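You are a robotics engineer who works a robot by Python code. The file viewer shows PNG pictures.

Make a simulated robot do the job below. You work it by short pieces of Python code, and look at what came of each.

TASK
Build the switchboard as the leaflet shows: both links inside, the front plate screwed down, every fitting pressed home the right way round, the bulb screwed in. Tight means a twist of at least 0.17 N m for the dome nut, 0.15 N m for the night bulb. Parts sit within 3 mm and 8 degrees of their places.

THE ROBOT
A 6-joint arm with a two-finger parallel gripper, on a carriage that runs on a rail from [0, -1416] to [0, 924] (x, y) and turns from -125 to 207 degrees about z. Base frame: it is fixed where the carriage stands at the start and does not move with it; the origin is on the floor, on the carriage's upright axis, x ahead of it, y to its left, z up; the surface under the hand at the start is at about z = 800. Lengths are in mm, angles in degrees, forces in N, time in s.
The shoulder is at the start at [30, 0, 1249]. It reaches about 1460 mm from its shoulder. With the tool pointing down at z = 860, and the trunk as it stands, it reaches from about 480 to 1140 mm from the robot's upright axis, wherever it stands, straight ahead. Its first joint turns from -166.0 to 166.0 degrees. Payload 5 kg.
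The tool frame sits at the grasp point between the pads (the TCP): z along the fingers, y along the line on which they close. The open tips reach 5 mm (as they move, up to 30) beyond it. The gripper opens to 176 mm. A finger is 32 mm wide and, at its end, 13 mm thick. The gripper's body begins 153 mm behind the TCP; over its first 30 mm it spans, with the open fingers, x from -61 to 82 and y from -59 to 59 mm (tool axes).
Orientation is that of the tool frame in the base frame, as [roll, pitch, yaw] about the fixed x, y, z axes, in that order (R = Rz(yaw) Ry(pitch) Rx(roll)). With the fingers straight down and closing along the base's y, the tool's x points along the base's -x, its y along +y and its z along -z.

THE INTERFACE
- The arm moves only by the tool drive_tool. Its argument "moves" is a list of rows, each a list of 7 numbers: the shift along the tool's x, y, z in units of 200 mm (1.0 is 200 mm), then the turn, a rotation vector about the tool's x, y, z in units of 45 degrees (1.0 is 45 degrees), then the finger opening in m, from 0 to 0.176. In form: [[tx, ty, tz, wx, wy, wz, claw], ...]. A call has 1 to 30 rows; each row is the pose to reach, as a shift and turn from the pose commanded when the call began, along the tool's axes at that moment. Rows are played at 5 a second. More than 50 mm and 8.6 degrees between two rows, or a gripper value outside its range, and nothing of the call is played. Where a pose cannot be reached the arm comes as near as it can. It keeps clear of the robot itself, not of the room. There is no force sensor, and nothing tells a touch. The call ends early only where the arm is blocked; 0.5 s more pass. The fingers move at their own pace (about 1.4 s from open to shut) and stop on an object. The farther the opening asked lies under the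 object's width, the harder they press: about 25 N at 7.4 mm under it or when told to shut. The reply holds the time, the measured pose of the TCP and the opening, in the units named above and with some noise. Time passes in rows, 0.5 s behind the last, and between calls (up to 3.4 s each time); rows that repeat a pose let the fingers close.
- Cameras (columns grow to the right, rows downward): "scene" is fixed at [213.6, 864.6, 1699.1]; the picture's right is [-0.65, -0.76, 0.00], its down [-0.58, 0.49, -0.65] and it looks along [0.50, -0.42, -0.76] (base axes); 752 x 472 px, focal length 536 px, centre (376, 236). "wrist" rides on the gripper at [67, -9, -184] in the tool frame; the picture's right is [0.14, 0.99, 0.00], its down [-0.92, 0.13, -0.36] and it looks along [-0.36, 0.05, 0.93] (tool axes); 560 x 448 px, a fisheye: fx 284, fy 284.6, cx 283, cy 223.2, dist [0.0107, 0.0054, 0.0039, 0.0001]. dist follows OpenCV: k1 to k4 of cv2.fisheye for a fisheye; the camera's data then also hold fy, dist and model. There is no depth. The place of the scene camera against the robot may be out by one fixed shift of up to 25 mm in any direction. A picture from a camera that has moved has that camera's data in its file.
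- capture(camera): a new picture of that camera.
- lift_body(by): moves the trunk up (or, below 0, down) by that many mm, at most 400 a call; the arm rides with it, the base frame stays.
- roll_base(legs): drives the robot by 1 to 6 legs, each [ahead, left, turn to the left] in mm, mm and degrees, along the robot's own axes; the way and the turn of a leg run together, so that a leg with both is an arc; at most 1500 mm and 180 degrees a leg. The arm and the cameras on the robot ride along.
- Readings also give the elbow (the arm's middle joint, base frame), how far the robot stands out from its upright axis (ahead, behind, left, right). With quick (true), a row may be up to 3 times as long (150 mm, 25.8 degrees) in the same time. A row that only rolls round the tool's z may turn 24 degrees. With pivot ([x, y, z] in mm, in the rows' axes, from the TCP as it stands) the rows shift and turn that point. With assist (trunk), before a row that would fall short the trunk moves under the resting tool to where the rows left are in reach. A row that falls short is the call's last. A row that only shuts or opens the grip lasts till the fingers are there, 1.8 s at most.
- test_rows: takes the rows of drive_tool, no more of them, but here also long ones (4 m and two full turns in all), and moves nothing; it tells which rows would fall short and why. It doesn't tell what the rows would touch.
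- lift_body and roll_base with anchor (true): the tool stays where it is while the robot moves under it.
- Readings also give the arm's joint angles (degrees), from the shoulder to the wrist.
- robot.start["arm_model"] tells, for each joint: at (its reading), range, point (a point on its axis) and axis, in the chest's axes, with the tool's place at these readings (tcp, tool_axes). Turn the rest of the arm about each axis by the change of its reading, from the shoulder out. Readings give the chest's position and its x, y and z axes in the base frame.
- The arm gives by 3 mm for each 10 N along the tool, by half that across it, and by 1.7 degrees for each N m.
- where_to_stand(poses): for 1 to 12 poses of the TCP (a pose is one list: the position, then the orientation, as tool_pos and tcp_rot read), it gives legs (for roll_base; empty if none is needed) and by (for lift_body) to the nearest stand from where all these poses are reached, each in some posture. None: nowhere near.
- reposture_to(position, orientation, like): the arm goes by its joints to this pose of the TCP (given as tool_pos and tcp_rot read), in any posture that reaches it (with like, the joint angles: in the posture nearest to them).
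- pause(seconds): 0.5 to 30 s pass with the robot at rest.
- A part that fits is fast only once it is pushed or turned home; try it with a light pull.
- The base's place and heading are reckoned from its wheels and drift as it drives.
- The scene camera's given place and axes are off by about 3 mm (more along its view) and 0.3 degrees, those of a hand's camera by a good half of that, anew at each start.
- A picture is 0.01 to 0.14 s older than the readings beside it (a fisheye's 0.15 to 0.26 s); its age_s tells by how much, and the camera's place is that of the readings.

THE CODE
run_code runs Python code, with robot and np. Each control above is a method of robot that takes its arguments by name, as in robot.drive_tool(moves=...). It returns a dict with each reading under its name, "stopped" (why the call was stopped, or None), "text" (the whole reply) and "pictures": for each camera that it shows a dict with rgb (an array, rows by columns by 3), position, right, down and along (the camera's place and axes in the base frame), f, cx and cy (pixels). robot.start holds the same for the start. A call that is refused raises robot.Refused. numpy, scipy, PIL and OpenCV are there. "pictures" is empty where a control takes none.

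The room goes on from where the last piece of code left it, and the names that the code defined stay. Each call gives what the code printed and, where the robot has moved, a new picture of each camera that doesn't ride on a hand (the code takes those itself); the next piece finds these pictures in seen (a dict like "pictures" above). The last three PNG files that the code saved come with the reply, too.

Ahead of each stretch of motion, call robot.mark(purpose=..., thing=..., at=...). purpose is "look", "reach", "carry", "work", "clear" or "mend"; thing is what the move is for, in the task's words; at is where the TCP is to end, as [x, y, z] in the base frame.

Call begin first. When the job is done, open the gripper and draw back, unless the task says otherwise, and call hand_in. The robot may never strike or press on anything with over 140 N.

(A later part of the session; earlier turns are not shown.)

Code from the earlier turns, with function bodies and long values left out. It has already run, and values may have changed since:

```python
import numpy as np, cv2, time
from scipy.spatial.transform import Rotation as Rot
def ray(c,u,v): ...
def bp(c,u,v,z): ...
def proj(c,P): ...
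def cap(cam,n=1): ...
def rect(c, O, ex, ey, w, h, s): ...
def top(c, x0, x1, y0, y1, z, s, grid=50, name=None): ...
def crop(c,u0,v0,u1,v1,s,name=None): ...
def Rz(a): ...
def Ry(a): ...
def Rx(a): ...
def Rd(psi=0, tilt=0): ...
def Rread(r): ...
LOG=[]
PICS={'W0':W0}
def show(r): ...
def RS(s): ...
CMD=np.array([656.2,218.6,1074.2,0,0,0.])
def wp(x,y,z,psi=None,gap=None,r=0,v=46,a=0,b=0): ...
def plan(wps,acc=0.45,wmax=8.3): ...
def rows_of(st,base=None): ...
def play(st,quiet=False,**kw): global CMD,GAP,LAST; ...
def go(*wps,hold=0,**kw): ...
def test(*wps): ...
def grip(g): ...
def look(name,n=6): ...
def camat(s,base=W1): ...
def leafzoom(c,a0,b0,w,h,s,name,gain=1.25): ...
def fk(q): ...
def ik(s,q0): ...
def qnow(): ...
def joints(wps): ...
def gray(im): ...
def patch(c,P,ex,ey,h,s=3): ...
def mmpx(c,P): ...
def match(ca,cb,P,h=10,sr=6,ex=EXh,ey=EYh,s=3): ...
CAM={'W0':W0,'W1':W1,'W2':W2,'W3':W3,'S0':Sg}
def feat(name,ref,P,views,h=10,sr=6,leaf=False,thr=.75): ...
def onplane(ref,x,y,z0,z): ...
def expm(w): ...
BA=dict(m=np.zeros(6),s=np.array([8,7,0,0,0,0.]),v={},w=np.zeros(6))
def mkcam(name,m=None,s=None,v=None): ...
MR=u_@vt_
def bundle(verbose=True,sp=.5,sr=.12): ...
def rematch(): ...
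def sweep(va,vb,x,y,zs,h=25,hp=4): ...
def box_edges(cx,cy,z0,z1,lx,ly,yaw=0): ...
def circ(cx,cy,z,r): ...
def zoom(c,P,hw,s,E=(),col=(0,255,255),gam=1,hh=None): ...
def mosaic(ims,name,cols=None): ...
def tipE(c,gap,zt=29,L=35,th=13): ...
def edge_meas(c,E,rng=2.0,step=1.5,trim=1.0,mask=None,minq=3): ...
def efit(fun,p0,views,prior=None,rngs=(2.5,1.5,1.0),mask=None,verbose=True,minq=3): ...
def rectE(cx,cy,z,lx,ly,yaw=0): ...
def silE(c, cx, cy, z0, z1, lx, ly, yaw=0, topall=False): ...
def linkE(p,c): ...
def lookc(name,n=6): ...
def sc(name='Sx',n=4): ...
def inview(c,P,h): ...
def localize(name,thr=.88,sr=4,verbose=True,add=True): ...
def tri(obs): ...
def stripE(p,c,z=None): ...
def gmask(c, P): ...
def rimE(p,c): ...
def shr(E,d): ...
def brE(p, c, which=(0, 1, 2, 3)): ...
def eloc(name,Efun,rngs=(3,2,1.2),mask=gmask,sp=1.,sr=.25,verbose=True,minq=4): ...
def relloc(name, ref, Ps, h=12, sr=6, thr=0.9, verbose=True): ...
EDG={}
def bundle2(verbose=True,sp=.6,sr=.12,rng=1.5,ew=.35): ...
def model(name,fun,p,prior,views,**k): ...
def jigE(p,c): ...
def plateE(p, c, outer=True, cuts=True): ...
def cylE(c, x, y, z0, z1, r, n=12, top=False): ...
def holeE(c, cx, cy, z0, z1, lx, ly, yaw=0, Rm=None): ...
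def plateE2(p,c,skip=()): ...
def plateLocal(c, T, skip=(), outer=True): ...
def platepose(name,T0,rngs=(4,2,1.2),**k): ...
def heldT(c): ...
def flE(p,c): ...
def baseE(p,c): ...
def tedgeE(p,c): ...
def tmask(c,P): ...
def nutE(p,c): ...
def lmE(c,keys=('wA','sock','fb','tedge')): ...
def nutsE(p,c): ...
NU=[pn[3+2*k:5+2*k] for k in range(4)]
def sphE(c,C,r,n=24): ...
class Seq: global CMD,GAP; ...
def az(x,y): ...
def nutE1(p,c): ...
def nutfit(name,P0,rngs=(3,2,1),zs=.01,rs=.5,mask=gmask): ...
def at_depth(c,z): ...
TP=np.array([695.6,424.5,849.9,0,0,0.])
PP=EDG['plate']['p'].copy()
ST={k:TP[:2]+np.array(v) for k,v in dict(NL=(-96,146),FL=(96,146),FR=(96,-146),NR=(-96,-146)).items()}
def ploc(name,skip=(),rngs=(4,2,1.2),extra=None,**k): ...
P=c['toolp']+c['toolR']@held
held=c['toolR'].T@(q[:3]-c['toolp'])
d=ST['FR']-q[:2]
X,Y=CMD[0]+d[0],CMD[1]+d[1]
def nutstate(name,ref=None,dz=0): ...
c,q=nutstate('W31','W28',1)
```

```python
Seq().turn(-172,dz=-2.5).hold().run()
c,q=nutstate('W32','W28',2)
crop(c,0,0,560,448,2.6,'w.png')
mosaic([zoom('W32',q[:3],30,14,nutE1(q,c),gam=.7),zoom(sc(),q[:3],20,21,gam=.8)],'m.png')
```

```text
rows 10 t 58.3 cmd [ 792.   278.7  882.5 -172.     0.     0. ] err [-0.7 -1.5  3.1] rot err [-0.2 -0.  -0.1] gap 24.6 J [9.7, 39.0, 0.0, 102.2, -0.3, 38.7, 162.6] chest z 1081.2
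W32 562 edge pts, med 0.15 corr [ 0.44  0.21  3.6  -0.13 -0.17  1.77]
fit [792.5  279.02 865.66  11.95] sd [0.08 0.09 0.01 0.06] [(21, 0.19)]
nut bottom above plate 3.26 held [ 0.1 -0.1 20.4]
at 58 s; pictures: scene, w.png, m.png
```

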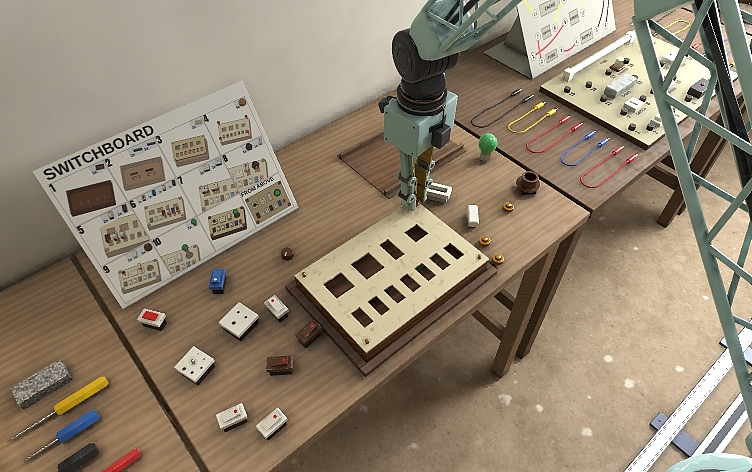

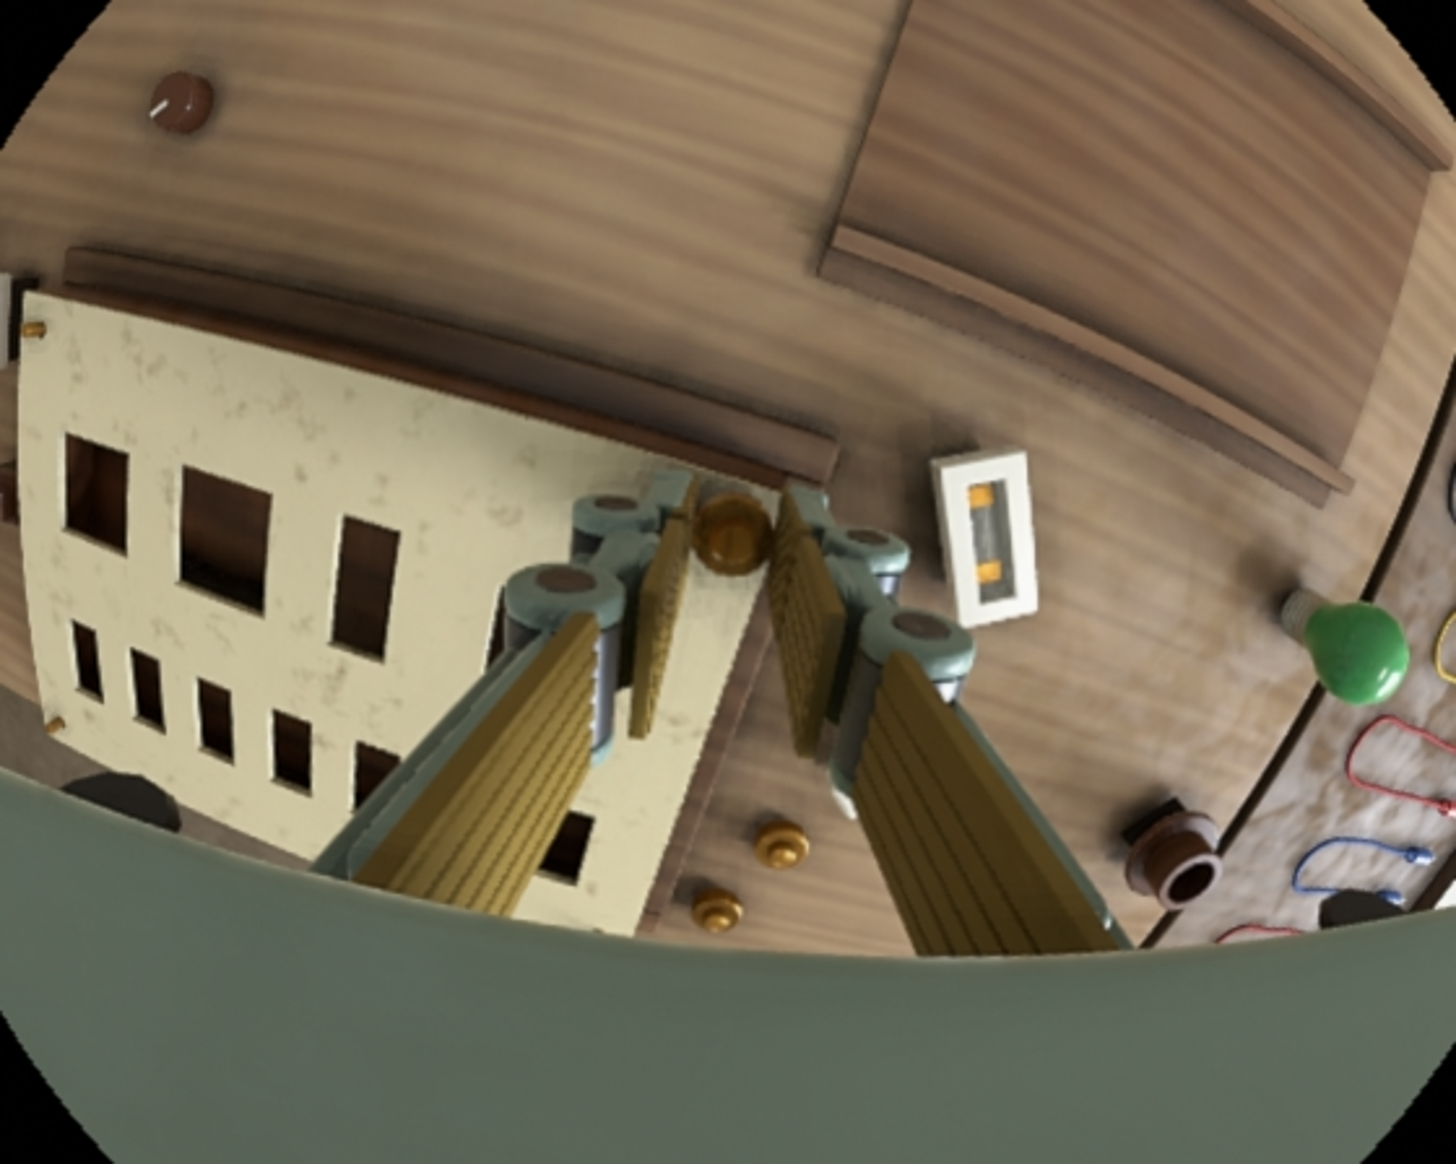

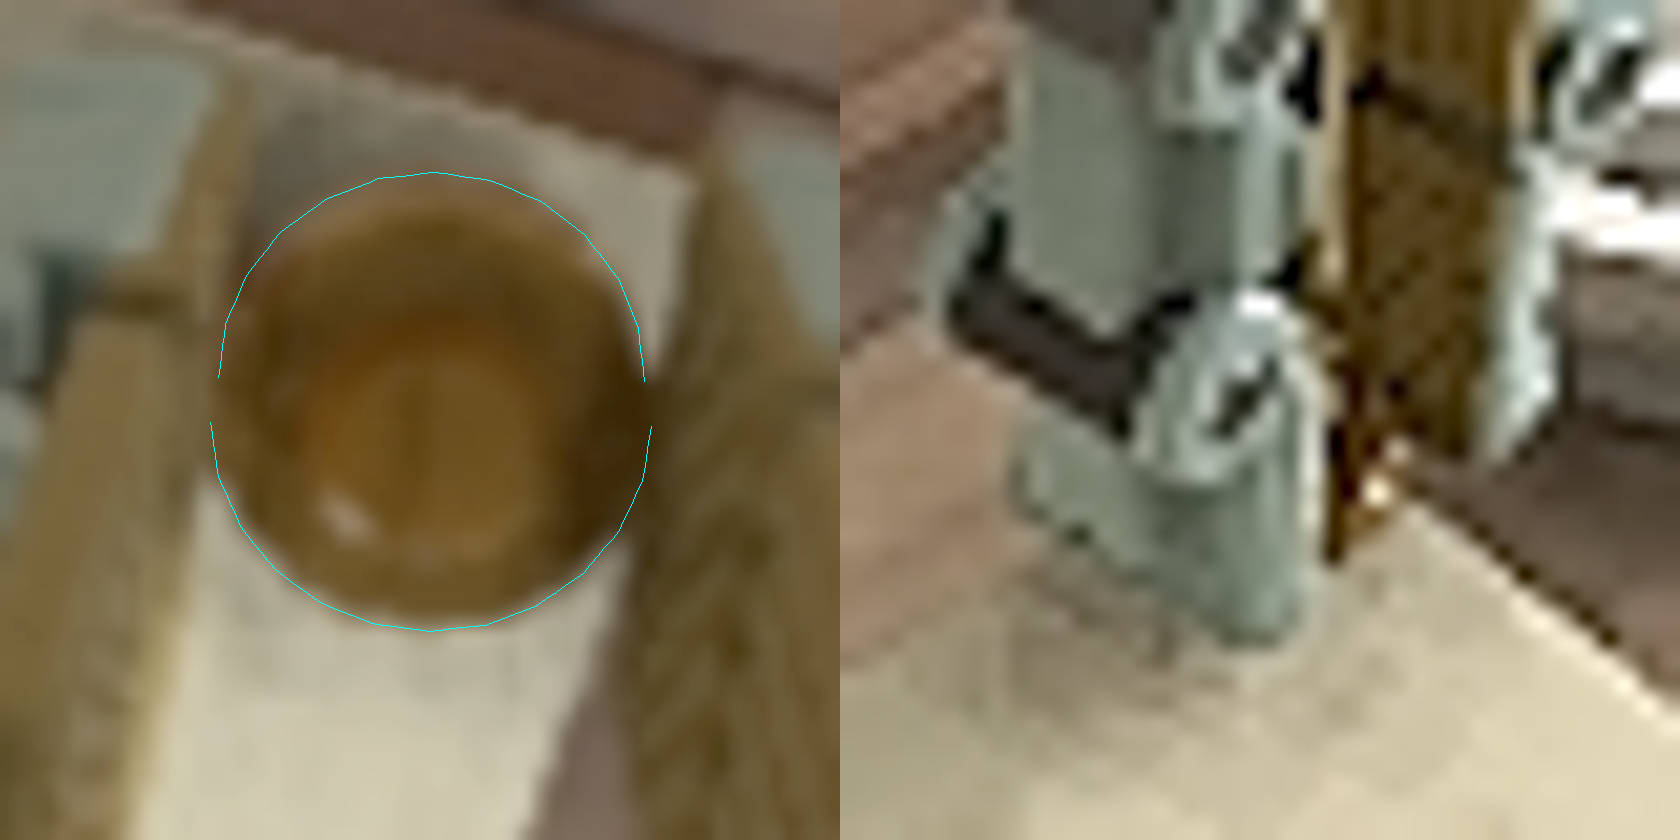

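```python
r=robot.pause(seconds=0.5); LAST=r; show(r)
c,q=nutstate('W33','W32',3.6)
for l in LOG[-6:]: print(l[0],l[2]['tool_pos'],l[2]['tcp_rot'],l[2]['joint angles'])
```

```text
t 58.8 pos [791.1, 277.2, 885.6] rot [179.7, -0.4, 7.8] gap 24.6 J [9.7, 38.9, 0.0, 102.5, -0.1, 38.3, 162.4] stopped None
W33 391 edge pts, med 0.23 corr [ 0.32  1.22  2.29 -0.19  0.34  0.39]
fit [792.2  280.05 864.35  11.95] sd [0.08 0.09 0.01 0.06] [(20, 0.16)]
nut bottom above plate 1.95 held [ 0.1 -0.2 20.4]
[829.6 115.4 834.5 145.    0.    0. ] [828.2, 112.8, 835.0] [-179.8, -0.1, -35.3] [20.3, 47.1, 0.0, 91.5, 0.1, 41.3, -165.4]
[829.6 115.4 834.5 145.    0.    0. ] [828.1, 112.7, 835.4] [-179.8, -0.1, -35.3] [20.3, 47.1, 0.0, 91.5, 0.1, 41.3, -165.4]
[791.6 278.5 899.  155.    0.    0. ] [791.0, 279.0, 899.6] [179.9, 0.3, -25.1] [9.8, 38.2, 0.0, 101.8, 0.0, 40.2, -164.7]
[792.6 278.7 885.  155.    0.    0. ] [793.2, 277.8, 887.0] [180.0, 0.1, -25.3] [9.8, 39.0, 0.0, 101.9, 0.1, 39.2, -164.8]
[792.  278.7 885.    0.    0.    0. ] [791.2, 278.1, 887.3] [-179.9, 0.2, 179.9] [9.8, 38.8, 0.0, 102.4, 0.0, 38.5, -9.8]
[ 792.   278.7  882.5 -172.     0.     0. ] [791.3, 277.2, 885.6] [179.8, 0.0, 7.9] [9.7, 39.0, 0.0, 102.2, -0.3, 38.7, 162.6]
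at 59 s; pictures: scene
```

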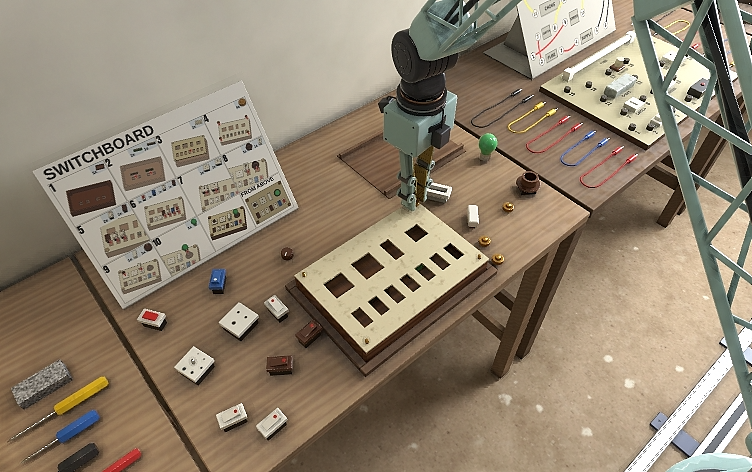

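```python
def ploc2(name,skip=(),dz=0,yaws=(-.2,),**k):
    best=None
    for y in yaws:
        BA['v'][name]=np.array([0,0,dz,0,0,y]); c=ploc(name,skip,sp=np.array([1,1,10]),sr=np.array([.25,.25,1.5]),rngs=(4,2.5,1.5,1.2),**k)
    return c
c=ploc2('W33',dz=3.5,yaws=(0.5,-.3,))
print('TCP',c['toolp'])
zoom('W33',[740,350,850],190,4,plateLocal(c,TP),hh=120).save('m.png')
```

```text
W33 537 edge pts, med 0.14 corr [ 0.51  0.31  3.78 -0.37 -0.02 -0.29]
W33 537 edge pts, med 0.14 corr [ 0.51  0.31  3.78 -0.37 -0.02 -0.29]
TCP [792.5 279.  886.3]
at 59 s; pictures: m.png
```

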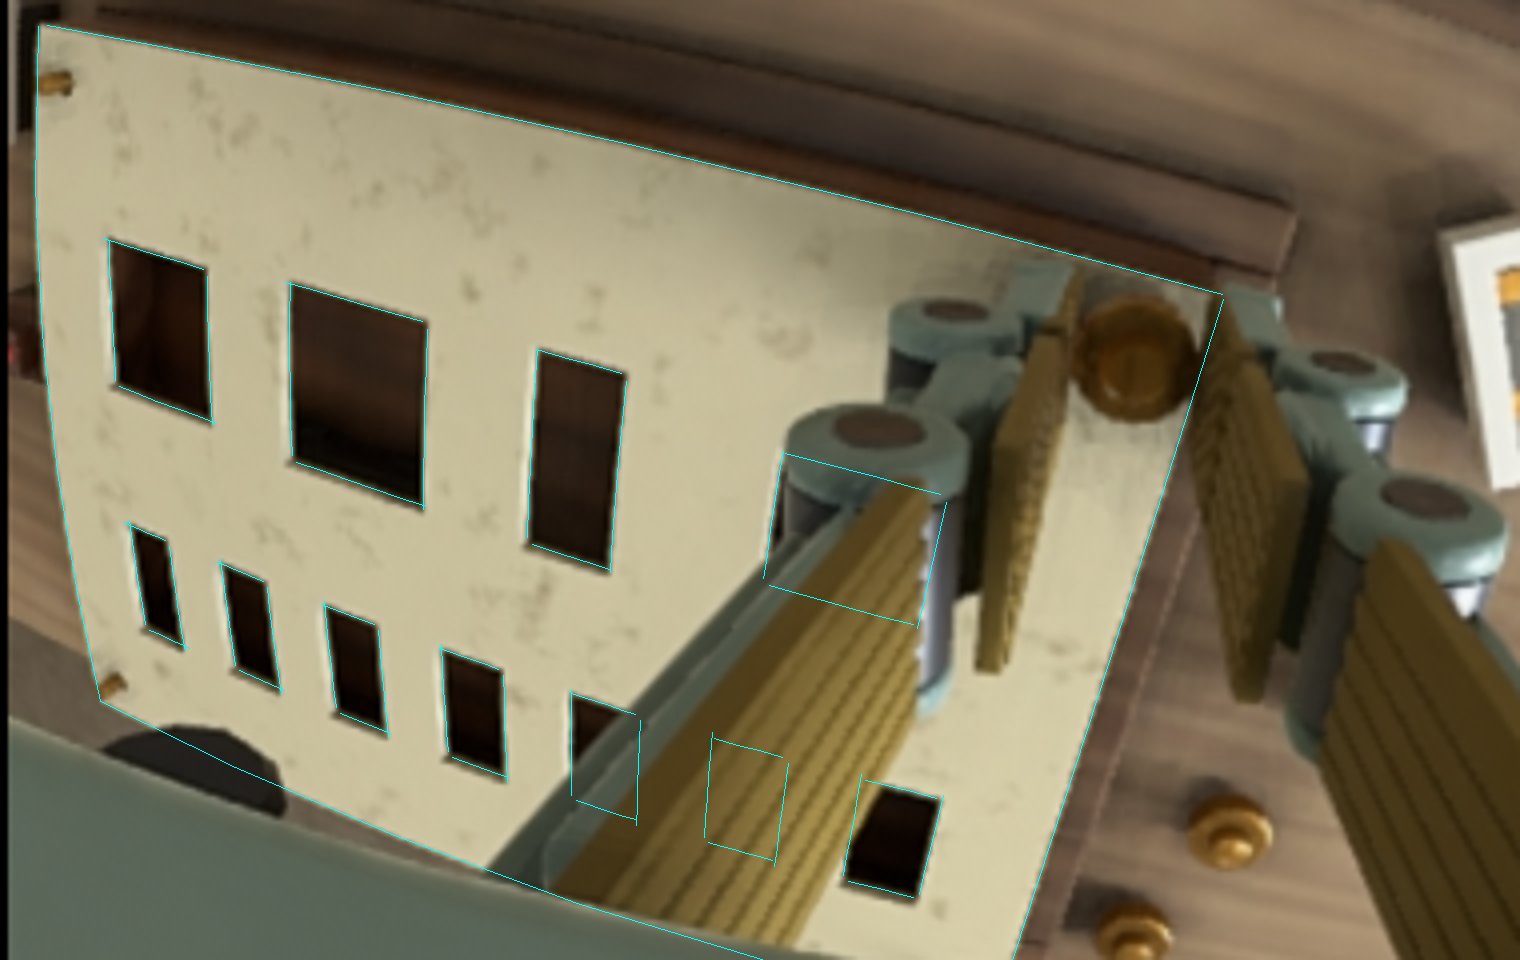

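```python
X,Y=791.4,278.5
Seq().grip(33).go(wp(X,Y,883,v=3)).turn(329,w=23.5).grip(15).run()
c=lookc('W34'); c=ploc2('W34',dz=.5); held[2]=c['toolp'][2]-865.9
q=nutfit('W34',[*ST['FR'],865.9],mask=None,rngs=(2,1)); print(c['toolp'])
Seq().turn(-333,dz=-.5,w=23.5).run()
r=robot.pause(seconds=0.5); LAST=r; show(r)
c=lookc('W35'); c=ploc2('W35',dz=0.5,yaws=(.2,)); print(c['toolp'])
q=nutfit('W35',c['toolp']+c['toolR']@held,mask=None,rngs=(2,1))
mosaic([zoom('W34',q[:3],30,14,gam=.7),zoom('W35',q[:3],30,14,nutE1(q,c),gam=.7)],'m.png')
```

```text
rows 18 t 64.7 cmd [791.4 278.5 883.  157.    0.    0. ] err [-1.5 -0.9  0. ] rot err [-0.1  0.   0.1] gap 24.6 J [9.8, 39.1, 0.0, 102.4, -0.2, 38.5, -166.9] chest z 1081.2
W34 178 edge pts, med 0.10 corr [ 0.08  0.77 -0.22 -0.15  0.26  0.16]
fit [792.7  278.54 865.9   12.08] sd [0.07 0.09 0.01 0.05] [(23, 0.12)]
[791.5 279.3 882.8]
rows 16 t 69.8 cmd [ 791.4  278.5  882.5 -176.     0.     0. ] err [-0.5  0.2 -1.1] rot err [-0.   0.2 -0. ] gap 24.6 J [9.8, 39.2, 0.0, 102.3, 0.0, 38.6, 166.2] chest z 1081.2
t 70.3 pos [791.0, 278.7, 881.4] rot [180.0, 0.2, 4.0] gap 24.6 J [9.8, 39.2, 0.0, 102.3, 0.0, 38.7, 166.2] stopped None
W35 486 edge pts, med 0.15 corr [ 0.2   0.47  0.18 -0.26  0.29 -0.13]
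[791.6 279.  882.7]
fit [792.8  279.22 865.8   11.98] sd [0.07 0.09 0.01 0.05] [(22, 0.12)]
at 70 s; pictures: scene, m.png
```

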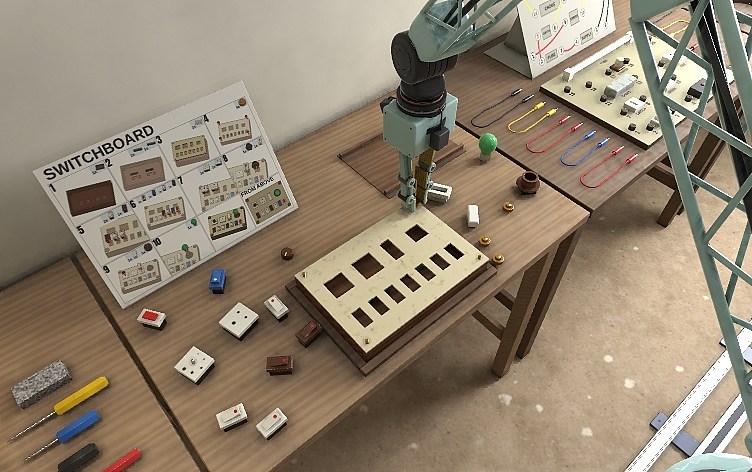

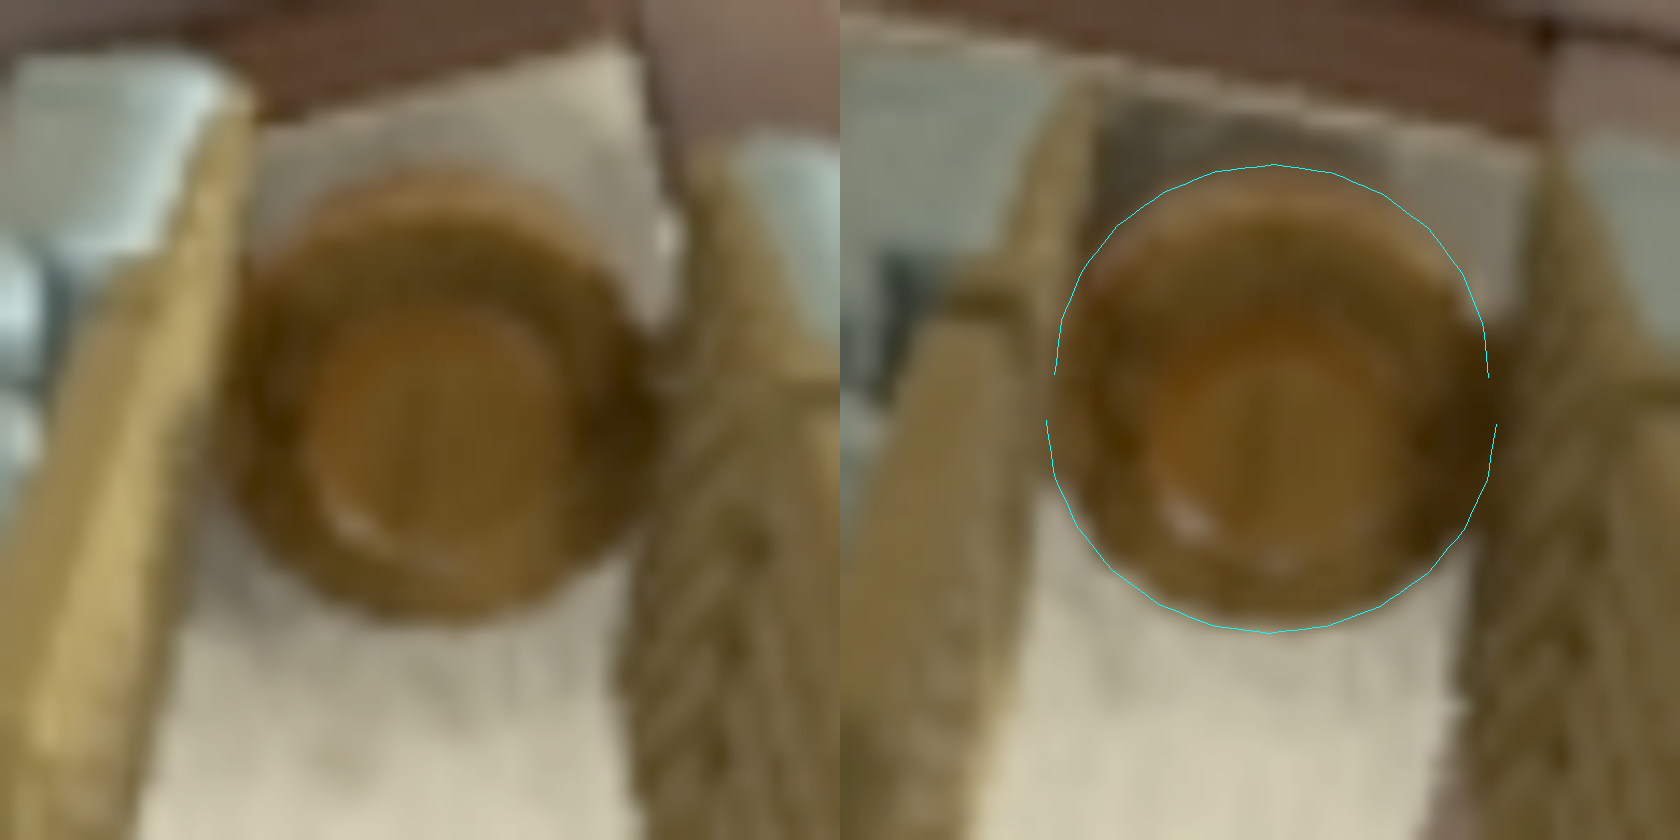

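```python
Seq().go(wp(X,Y,886,v=3)).hold().run()
c=lookc('W36'); c=ploc2('W36',dz=-1.5,yaws=(0,)); print(c['toolp'])
q=nutfit('W36',c['toolp']+c['toolR']@held,mask=None,rngs=(2,1))
print(c['toolR'].T@(q[:3]-c['toolp']))
```

```text
rows 3 t 71.0 cmd [ 791.4  278.5  886.  -176.     0.     0. ] err [-2.  -0.9 -1.6] rot err [-0.   0.1 -0.1] gap 24.6 J [9.8, 39.0, 0.0, 102.4, 0.1, 38.7, 166.1] chest z 1081.2
W36 492 edge pts, med 0.14 corr [ 0.3   0.36 -3.38 -0.18  0.74 -0.18]
[791.7 278.9 882.6]
fit [792.82 279.04 865.74  12.03] sd [0.07 0.08 0.01 0.05] [(23, 0.13)]
[ 1.3 -0.1 16.9]
at 71 s; pictures: scene
```

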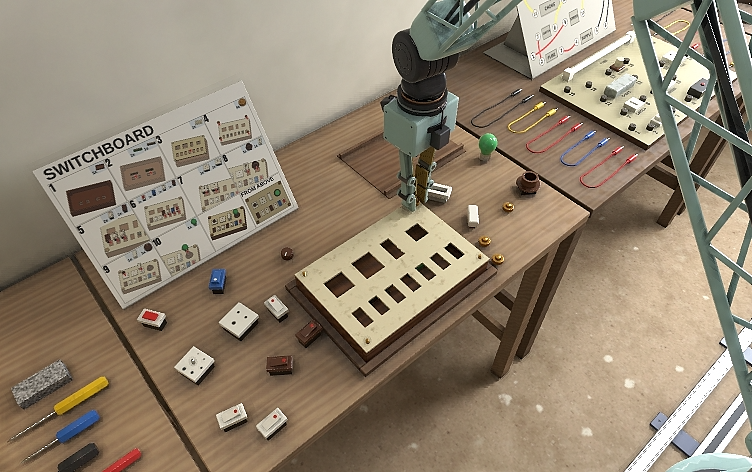

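```python
Seq().go(wp(X+.5,Y,883,v=4)).grip(34).run()
c=lookc('W37',10); c=ploc2('W37',dz=0.3,yaws=(0,))
Seq().turn(176,w=23.5).hold(2).run()
c=lookc('W38',10); c=ploc2('W38',dz=0.3,yaws=(0,))
def nutE2(p,c):
    E=cylE(c,p[0],p[1],p[2]-p[4],p[2],p[3],n=14)[:28]
    d=c['position'][:2]-p[:2]; a0=np.arctan2(d[1],d[0]); t=a0+np.linspace(-.9,.9,9)
    P=np.c_[p[0]+p[3]*np.cos(t),p[1]+p[3]*np.sin(t),np.full(9,p[2])]; return E+list(zip(P[:-1],P[1:]))
q=efit(nutE2,[792,278.7,864,12,8.3],['W37','W38'],prior=[3,3,5,.5,1],rngs=(1.5,1,.8),minq=4)
mosaic([zoom(v,q[:3],24,15,E,gam=.7) for E in ([],None) for v in ['W37','W38'] for E in [E if E is not None else nutE2(q,CAM[v])]],'m.png',2)
```

```text
rows 2 t 72.5 cmd [ 791.9  278.5  883.  -176.     0.     0. ] err [ 0.  -0.9 -0.3] rot err [ 0.1  0.2 -0.1] gap 33.5 J [9.8, 39.2, 0.0, 102.2, 0.1, 38.8, 166.1] chest z 1081.2
W37 481 edge pts, med 0.14 corr [-0.23  0.64  1.26 -0.23  0.27 -0.14]
rows 11 t 75.2 cmd [791.9 278.5 883.    0.    0.    0. ] err [-0.1 -1.  -0.6] rot err [ 0.1 -0.3  0.1] gap 33.5 J [9.9, 39.1, 0.0, 102.5, 0.2, 38.3, -10.3] chest z 1081.2
W38 827 edge pts, med 0.13 corr [-0.25  0.31 -0.17  0.13 -0.41  0.12]
fit [792.05 279.03 863.71  12.16   8.1 ] sd [0.05 0.06 0.16 0.04 0.4 ] [(29, 0.2), (28, 0.14)]
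at 75 s; pictures: scene, m.png
```

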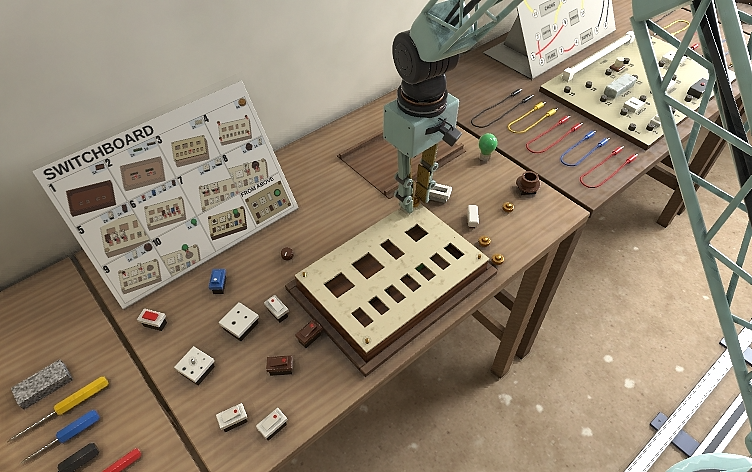

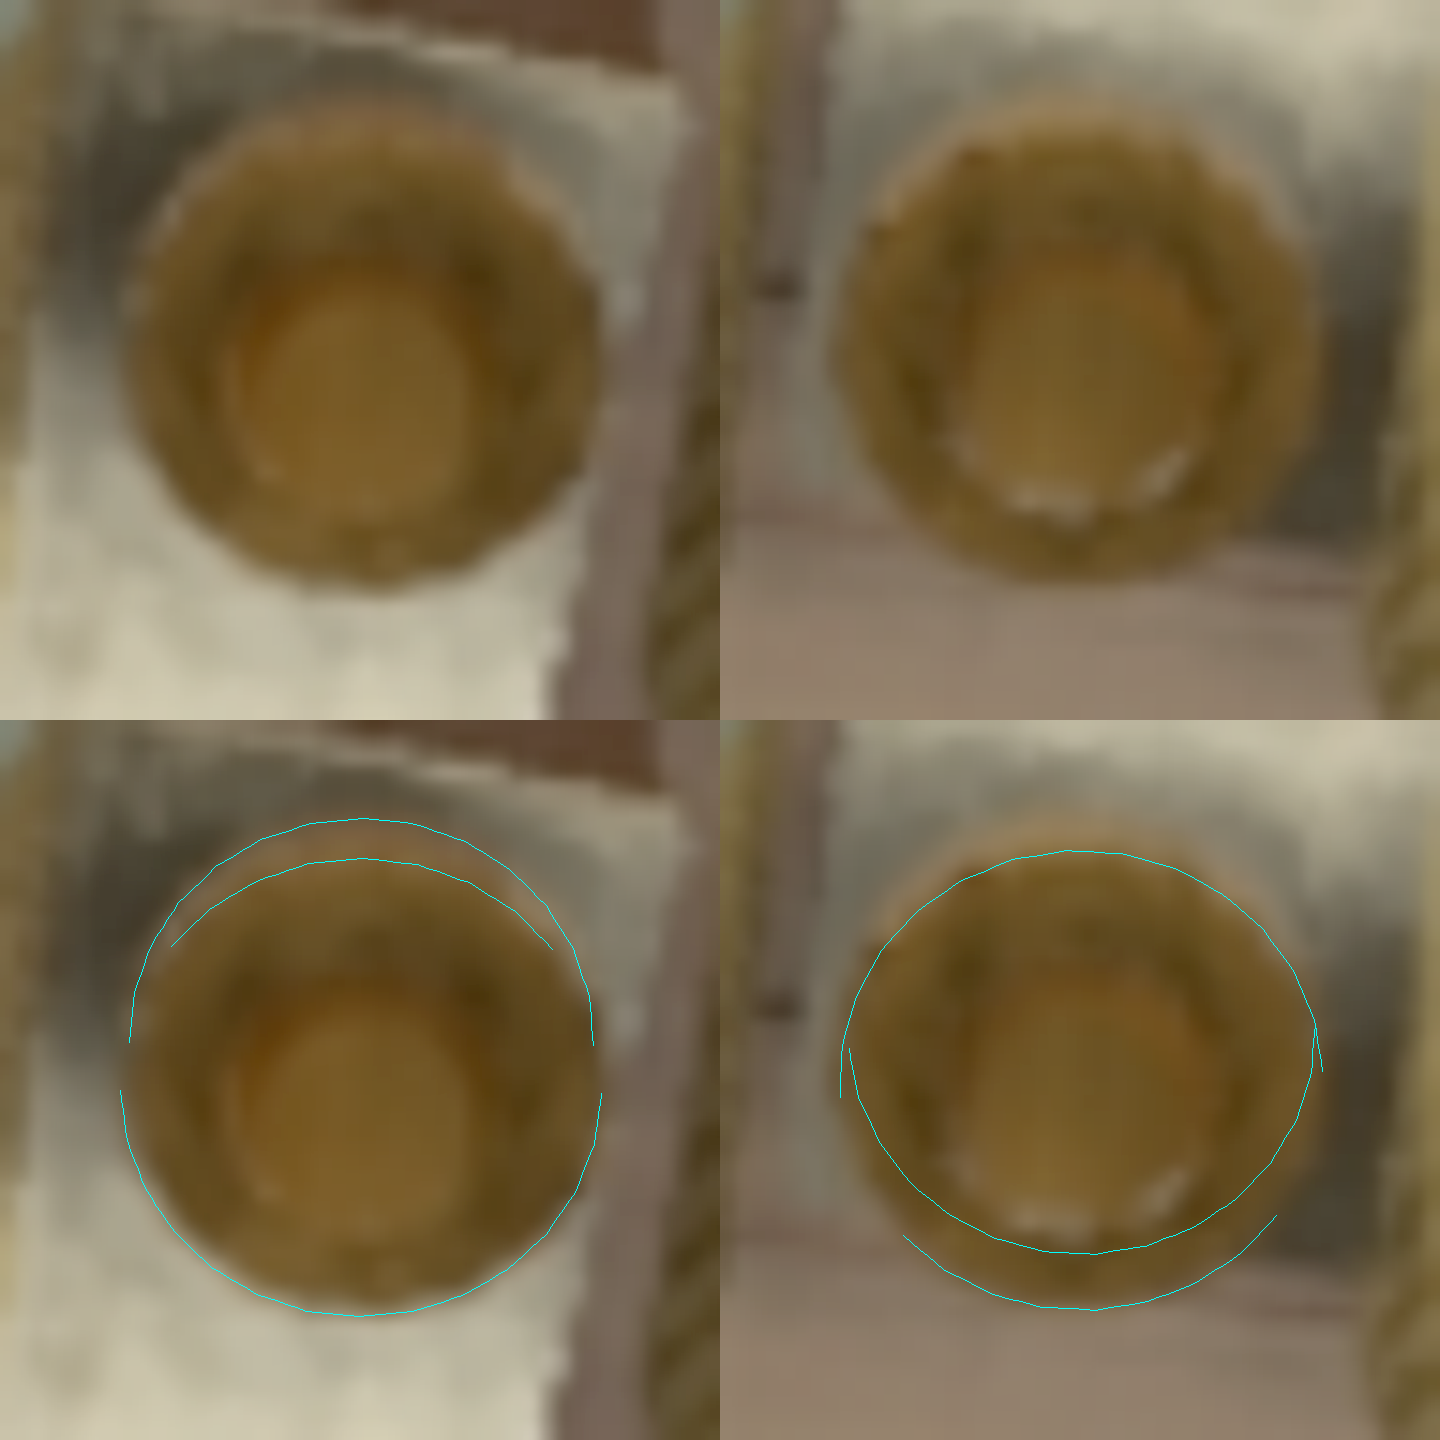

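```python
for k,vs in [(1,['W38','W37','W33','W21','W15']),(2,['W38','W28','W21','W24'])]:
    qq=efit(nutE2,[*NU[k],812.5,12,8.3],vs,prior=[3,3,5,.5,1],rngs=(1.5,1,.8),minq=4)
zs=np.arange(795,806,.2)
for a,b,x,y in [('W38','W37',760,110),('W38','W28',740,100),('W38','W28',850,420),('W38','W37',900,400),('W38','W37',900,340),('W38','W28',760,60),('W38','W28',920,380)]:
    print(a,b,x,y,sweep(a,b,x,y,zs,h=20))
```

```text
fit [642.02 208.16 813.25  12.06   7.7 ] sd [0.08 0.08 0.13 0.04 0.17] [(29, 0.16), (31, 0.17), (31, 0.15), (31, 0.25), (27, 0.31)]
fit [675.09  92.07 814.06  11.58   8.95] sd [0.06 0.16 0.18 0.05 0.15] [(33, 0.13), (19, 0.38), (35, 0.13), (28, 0.13)]
W38 W37 760 110 (np.float64(801.6000000000015), np.float64(0.97))
W38 W28 740 100 (np.float64(797.6000000000006), np.float64(0.93))
W38 W28 850 420 (np.float64(800.0000000000011), np.float64(0.87))
W38 W37 900 400 (np.float64(805.6000000000024), np.float64(0.03))
W38 W37 900 340 (np.float64(800.0000000000011), np.float64(0.12))
W38 W28 760 60 (np.float64(798.8000000000009), np.float64(0.86))
W38 W28 920 380 (np.float64(801.6000000000015), np.float64(0.09))
at 75 s; pictures: none, as the robot has not moved
```

```python
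X,Y=792.1,278.7
Seq().go(wp(X,Y,883,v=3)).turn(157,w=23.5).grip(15).run()
c=lookc('W39'); c=ploc2('W39',dz=.3); print(c['toolp'])
Seq().turn(-333,dz=-.5,w=23.5).hold(2).run()
c=lookc('W40'); c=ploc2('W40',dz=0.5,yaws=(.5,)); print(c['toolp'])
q=efit(nutE2,[792.05,279.03,863.7,12.16,8.1],['W40'],prior=[.01,.01,5,.01,.01],rngs=(1.5,1,.8),minq=4)
q=efit(nutE2,[792.05,279.03,863.7,12.16,8.1],['W35'],prior=[.01,.01,5,.01,.01],rngs=(1.5,1,.8),minq=4)
q=efit(nutE2,[792.05,279.03,863.7,12.16,8.1],['W33'],prior=[.01,.01,5,.01,.01],rngs=(1.5,1,.8),minq=4)
```

```text
rows 10 t 78.2 cmd [792.1 278.7 883.  157.    0.    0. ] err [ 0.  -1.  -0.2] rot err [-0.3  0.   0.1] gap 24.0 J [9.7, 39.2, 0.0, 102.3, -0.4, 38.6, -166.7] chest z 1081.2
W39 181 edge pts, med 0.12 corr [-0.58  0.67 -1.27 -0.04  0.19  0.07]
[791.5 279.4 881.7]
rows 18 t 82.7 cmd [ 792.1  278.7  882.5 -176.     0.     0. ] err [-0.6 -2.2  0.4] rot err [-0.1  0.3  0.1] gap 23.3 J [9.7, 39.3, 0.0, 102.2, -0.3, 38.7, 166.3] chest z 1081.2
W40 484 edge pts, med 0.14 corr [-0.31  0.39  0.25 -0.43  0.3  -0.07]
[791.8 279.1 882.7]
fit [792.05 279.03 862.3   12.16   8.1 ] sd [0.01 0.01 0.21 0.01 0.01] [(30, 0.22)]
fit [792.05 279.03 863.48  12.16   8.1 ] sd [0.01 0.01 0.21 0.01 0.01] [(29, 0.21)]
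fit [792.05 279.03 864.21  12.16   8.1 ] sd [0.01 0.01 0.23 0.01 0.01] [(31, 0.29)]
at 83 s; pictures: scene
```

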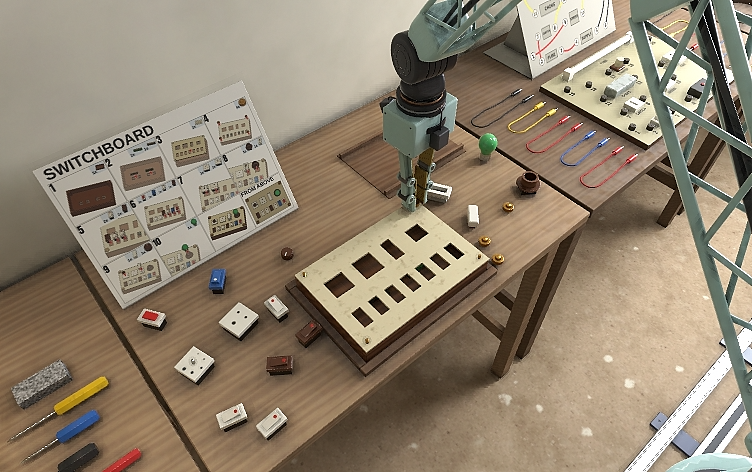

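```python
Seq().grip(33).turn(333,w=23.5).grip(15).run()
c=lookc('W41'); c=ploc2('W41',dz=.3); print(c['toolp'])
Seq().turn(-157,w=23.5).hold(2).run()
c=lookc('W42'); c=ploc2('W42',dz=0.5,yaws=(.5,)); print(c['toolp'])
q=efit(nutE2,[792.05,279.03,862.3,12.16,8.1],['W42'],prior=[.01,.01,5,.01,.01],rngs=(1.5,1,.8),minq=4)
mosaic([zoom(v,q[:3],30,12,gam=.7) for v in ['W39','W40','W41','W42']],'m.png',2)
```

```text
rows 18 t 88.4 cmd [792.1 278.7 882.5 157.    0.    0. ] err [-0.6 -2.   0.8] rot err [-0.1  0.   0.1] gap 24.6 J [9.7, 39.2, 0.0, 102.3, -0.2, 38.5, -166.8] chest z 1081.2
W41 175 edge pts, med 0.11 corr [-0.42  0.47 -0.25 -0.16  0.26  0.05]
[791.7 279.2 882.3]
rows 10 t 90.9 cmd [792.1 278.7 882.5   0.    0.    0. ] err [-1.  -1.3 -0.1] rot err [-0.  -0.2 -0.3] gap 24.6 J [9.8, 39.2, 0.0, 102.4, 0.1, 38.2, -9.8] chest z 1081.2
W42 805 edge pts, med 0.13 corr [ 0.25 -0.03 -0.4   0.13 -0.91 -0.32]
[792.4 278.7 882.1]
fit [792.05 279.03 862.15  12.16   8.1 ] sd [0.01 0.01 0.19 0.01 0.01] [(28, 0.16)]
at 91 s; pictures: scene, m.png
```

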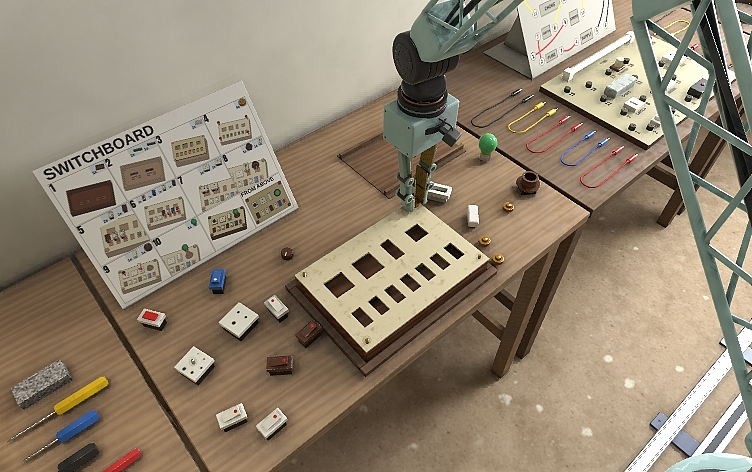

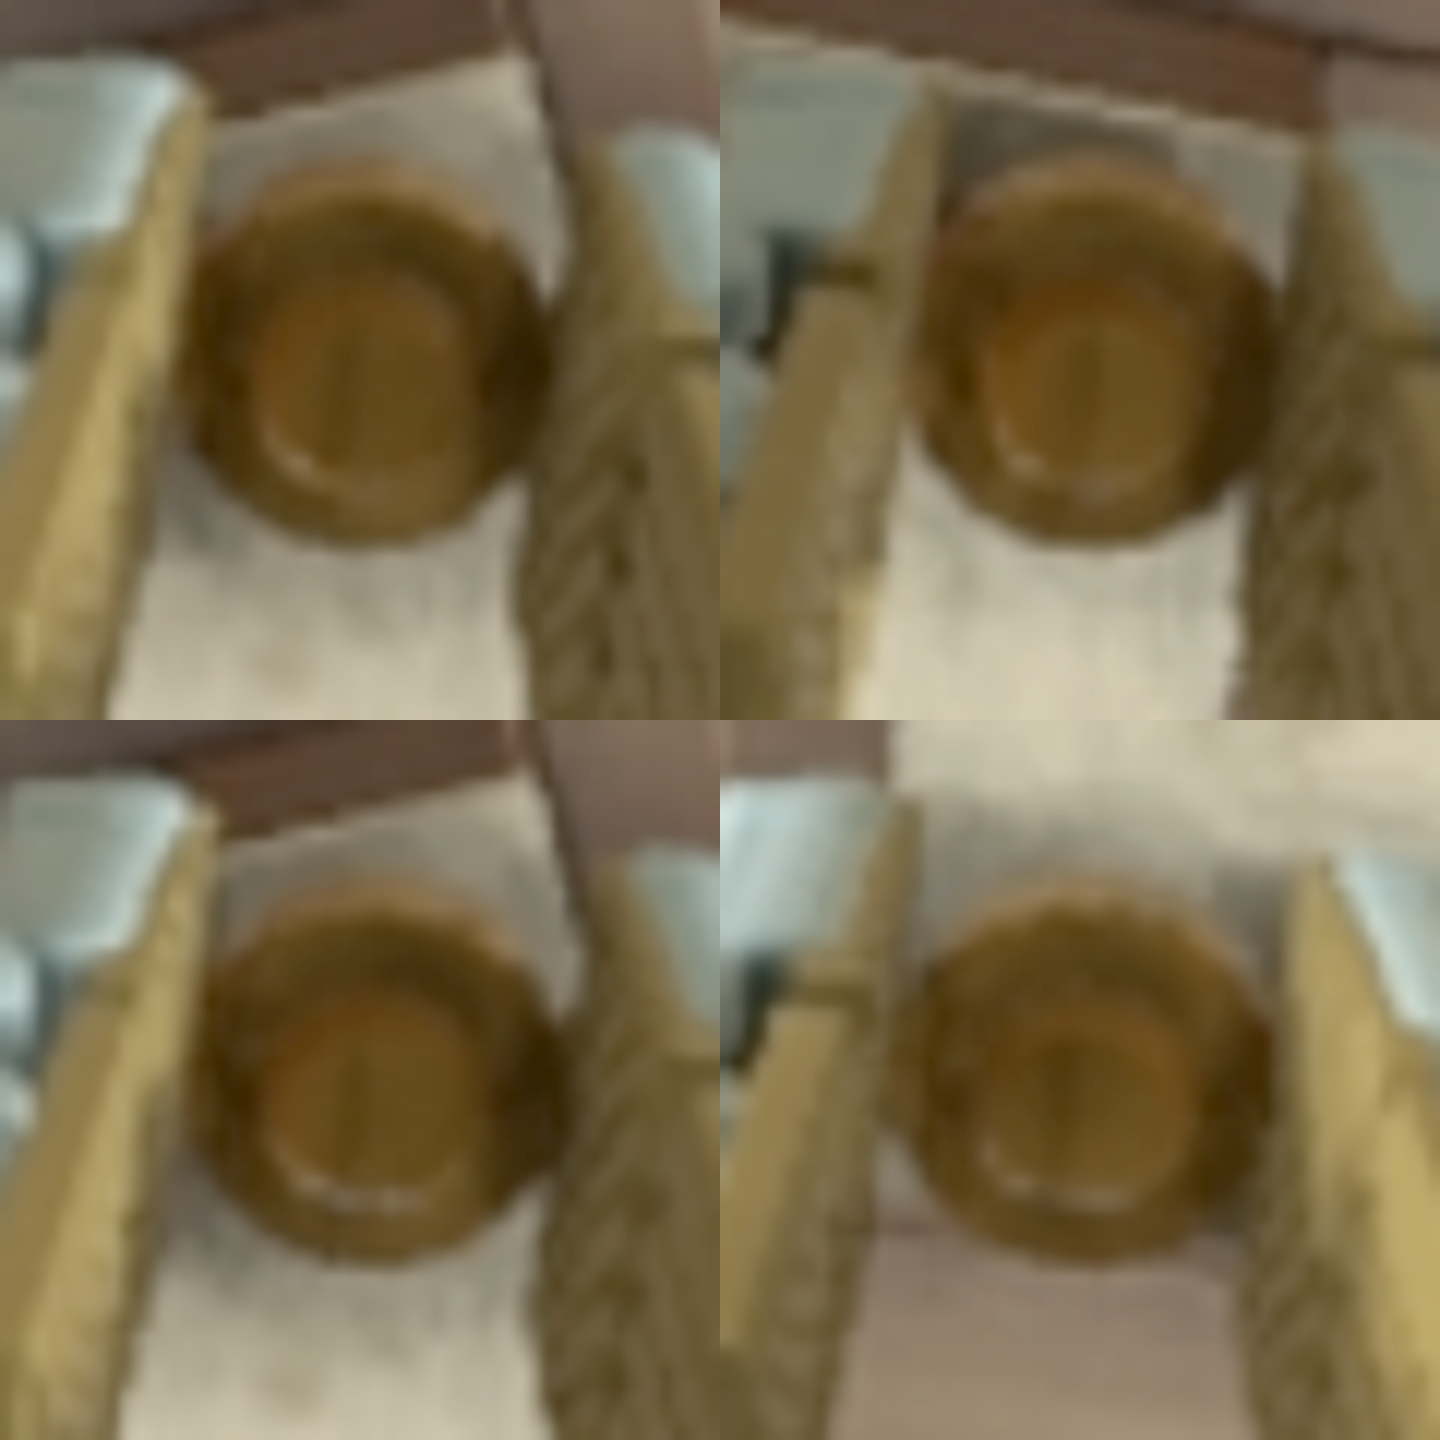

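```python
Seq().turn(-176,dz=-.5,w=23.5).hold(2).run()
c=lookc('W43'); c=ploc2('W43',dz=0.5,yaws=(.5,)); print(c['toolp'])
q=efit(nutE2,[792.05,279.03,862.3,12.16,8.1],['W43'],prior=[.01,.01,5,.01,.01],rngs=(1.5,1,.8),minq=4)
mosaic([zoom(v,q[:3],30,12,gam=.7) for v in ['W40','W43']],'m.png',2)
for n in ['W31','W32','W33','W35','W36','W37','W38','W40','W42','W43']:
    c=PICS[n]; A=np.array([c['right'],c['down'],c['along']]).T; B=RS(c['cmd'])@MR
    with np.printoptions(precision=2): print(n,'cam reading rot',np.degrees(Rot.from_matrix(A@B.T).as_rotvec()),'tool reading',np.degrees(Rot.from_matrix(c['tr']@RS(c['cmd']).T).as_rotvec()),'picture',BA['v'][n][3:],c['age_s'])
```

```text
rows 11 t 93.7 cmd [ 792.1  278.7  882.  -176.     0.     0. ] err [-1.3 -1.   0. ] rot err [ 0.  -0.2 -0.2] gap 24.6 J [9.8, 39.2, 0.0, 102.5, 0.1, 38.2, 166.1] chest z 1081.2
W43 487 edge pts, med 0.15 corr [-0.29  0.3   0.35 -0.16  0.31 -0.12]
[791.8 279.  882.4]
fit [792.05 279.03 861.38  12.16   8.1 ] sd [0.01 0.01 0.23 0.01 0.01] [(26, 0.21)]
W31 cam reading rot [ 0.01 -0.1   0.01] tool reading [-0.1 -0.2 -0.1] picture [-0.03 -0.4   2.31] 0.203
W32 cam reading rot [-0.29 -0.17 -0.06] tool reading [-0.2  -0.03 -0.1 ] picture [-0.13 -0.17  1.77] 0.18
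W33 cam reading rot [-0.12 -0.42 -0.07] tool reading [-0.24 -0.44 -0.2 ] picture [-0.37 -0.02 -0.29] 0.191
W35 cam reading rot [0.03 0.26 0.03] tool reading [-0.01  0.2  -0.  ] picture [-0.26  0.29 -0.13] 0.196
W36 cam reading rot [ 0.03 -0.02  0.1 ] tool reading [-0.01  0.1  -0.1 ] picture [-0.18  0.74 -0.18] 0.187
W37 cam reading rot [0.08 0.02 0.01] tool reading [ 0.09  0.21 -0.1 ] picture [-0.23  0.27 -0.14] 0.189
W38 cam reading rot [ 0.14 -0.14  0.28] tool reading [ 0.1 -0.3  0.1] picture [ 0.13 -0.41  0.12] 0.193
W40 cam reading rot [-0.07  0.11  0.13] tool reading [-0.12  0.29  0.1 ] picture [-0.43  0.3  -0.07] 0.205
W42 cam reading rot [ 0.11 -0.1  -0.04] tool reading [-0.  -0.2 -0.3] picture [ 0.13 -0.91 -0.32] 0.204
W43 cam reading rot [-0.02 -0.36 -0.11] tool reading [ 0.01 -0.2  -0.2 ] picture [-0.16  0.31 -0.12] 0.205
at 94 s; pictures: scene, m.png
```

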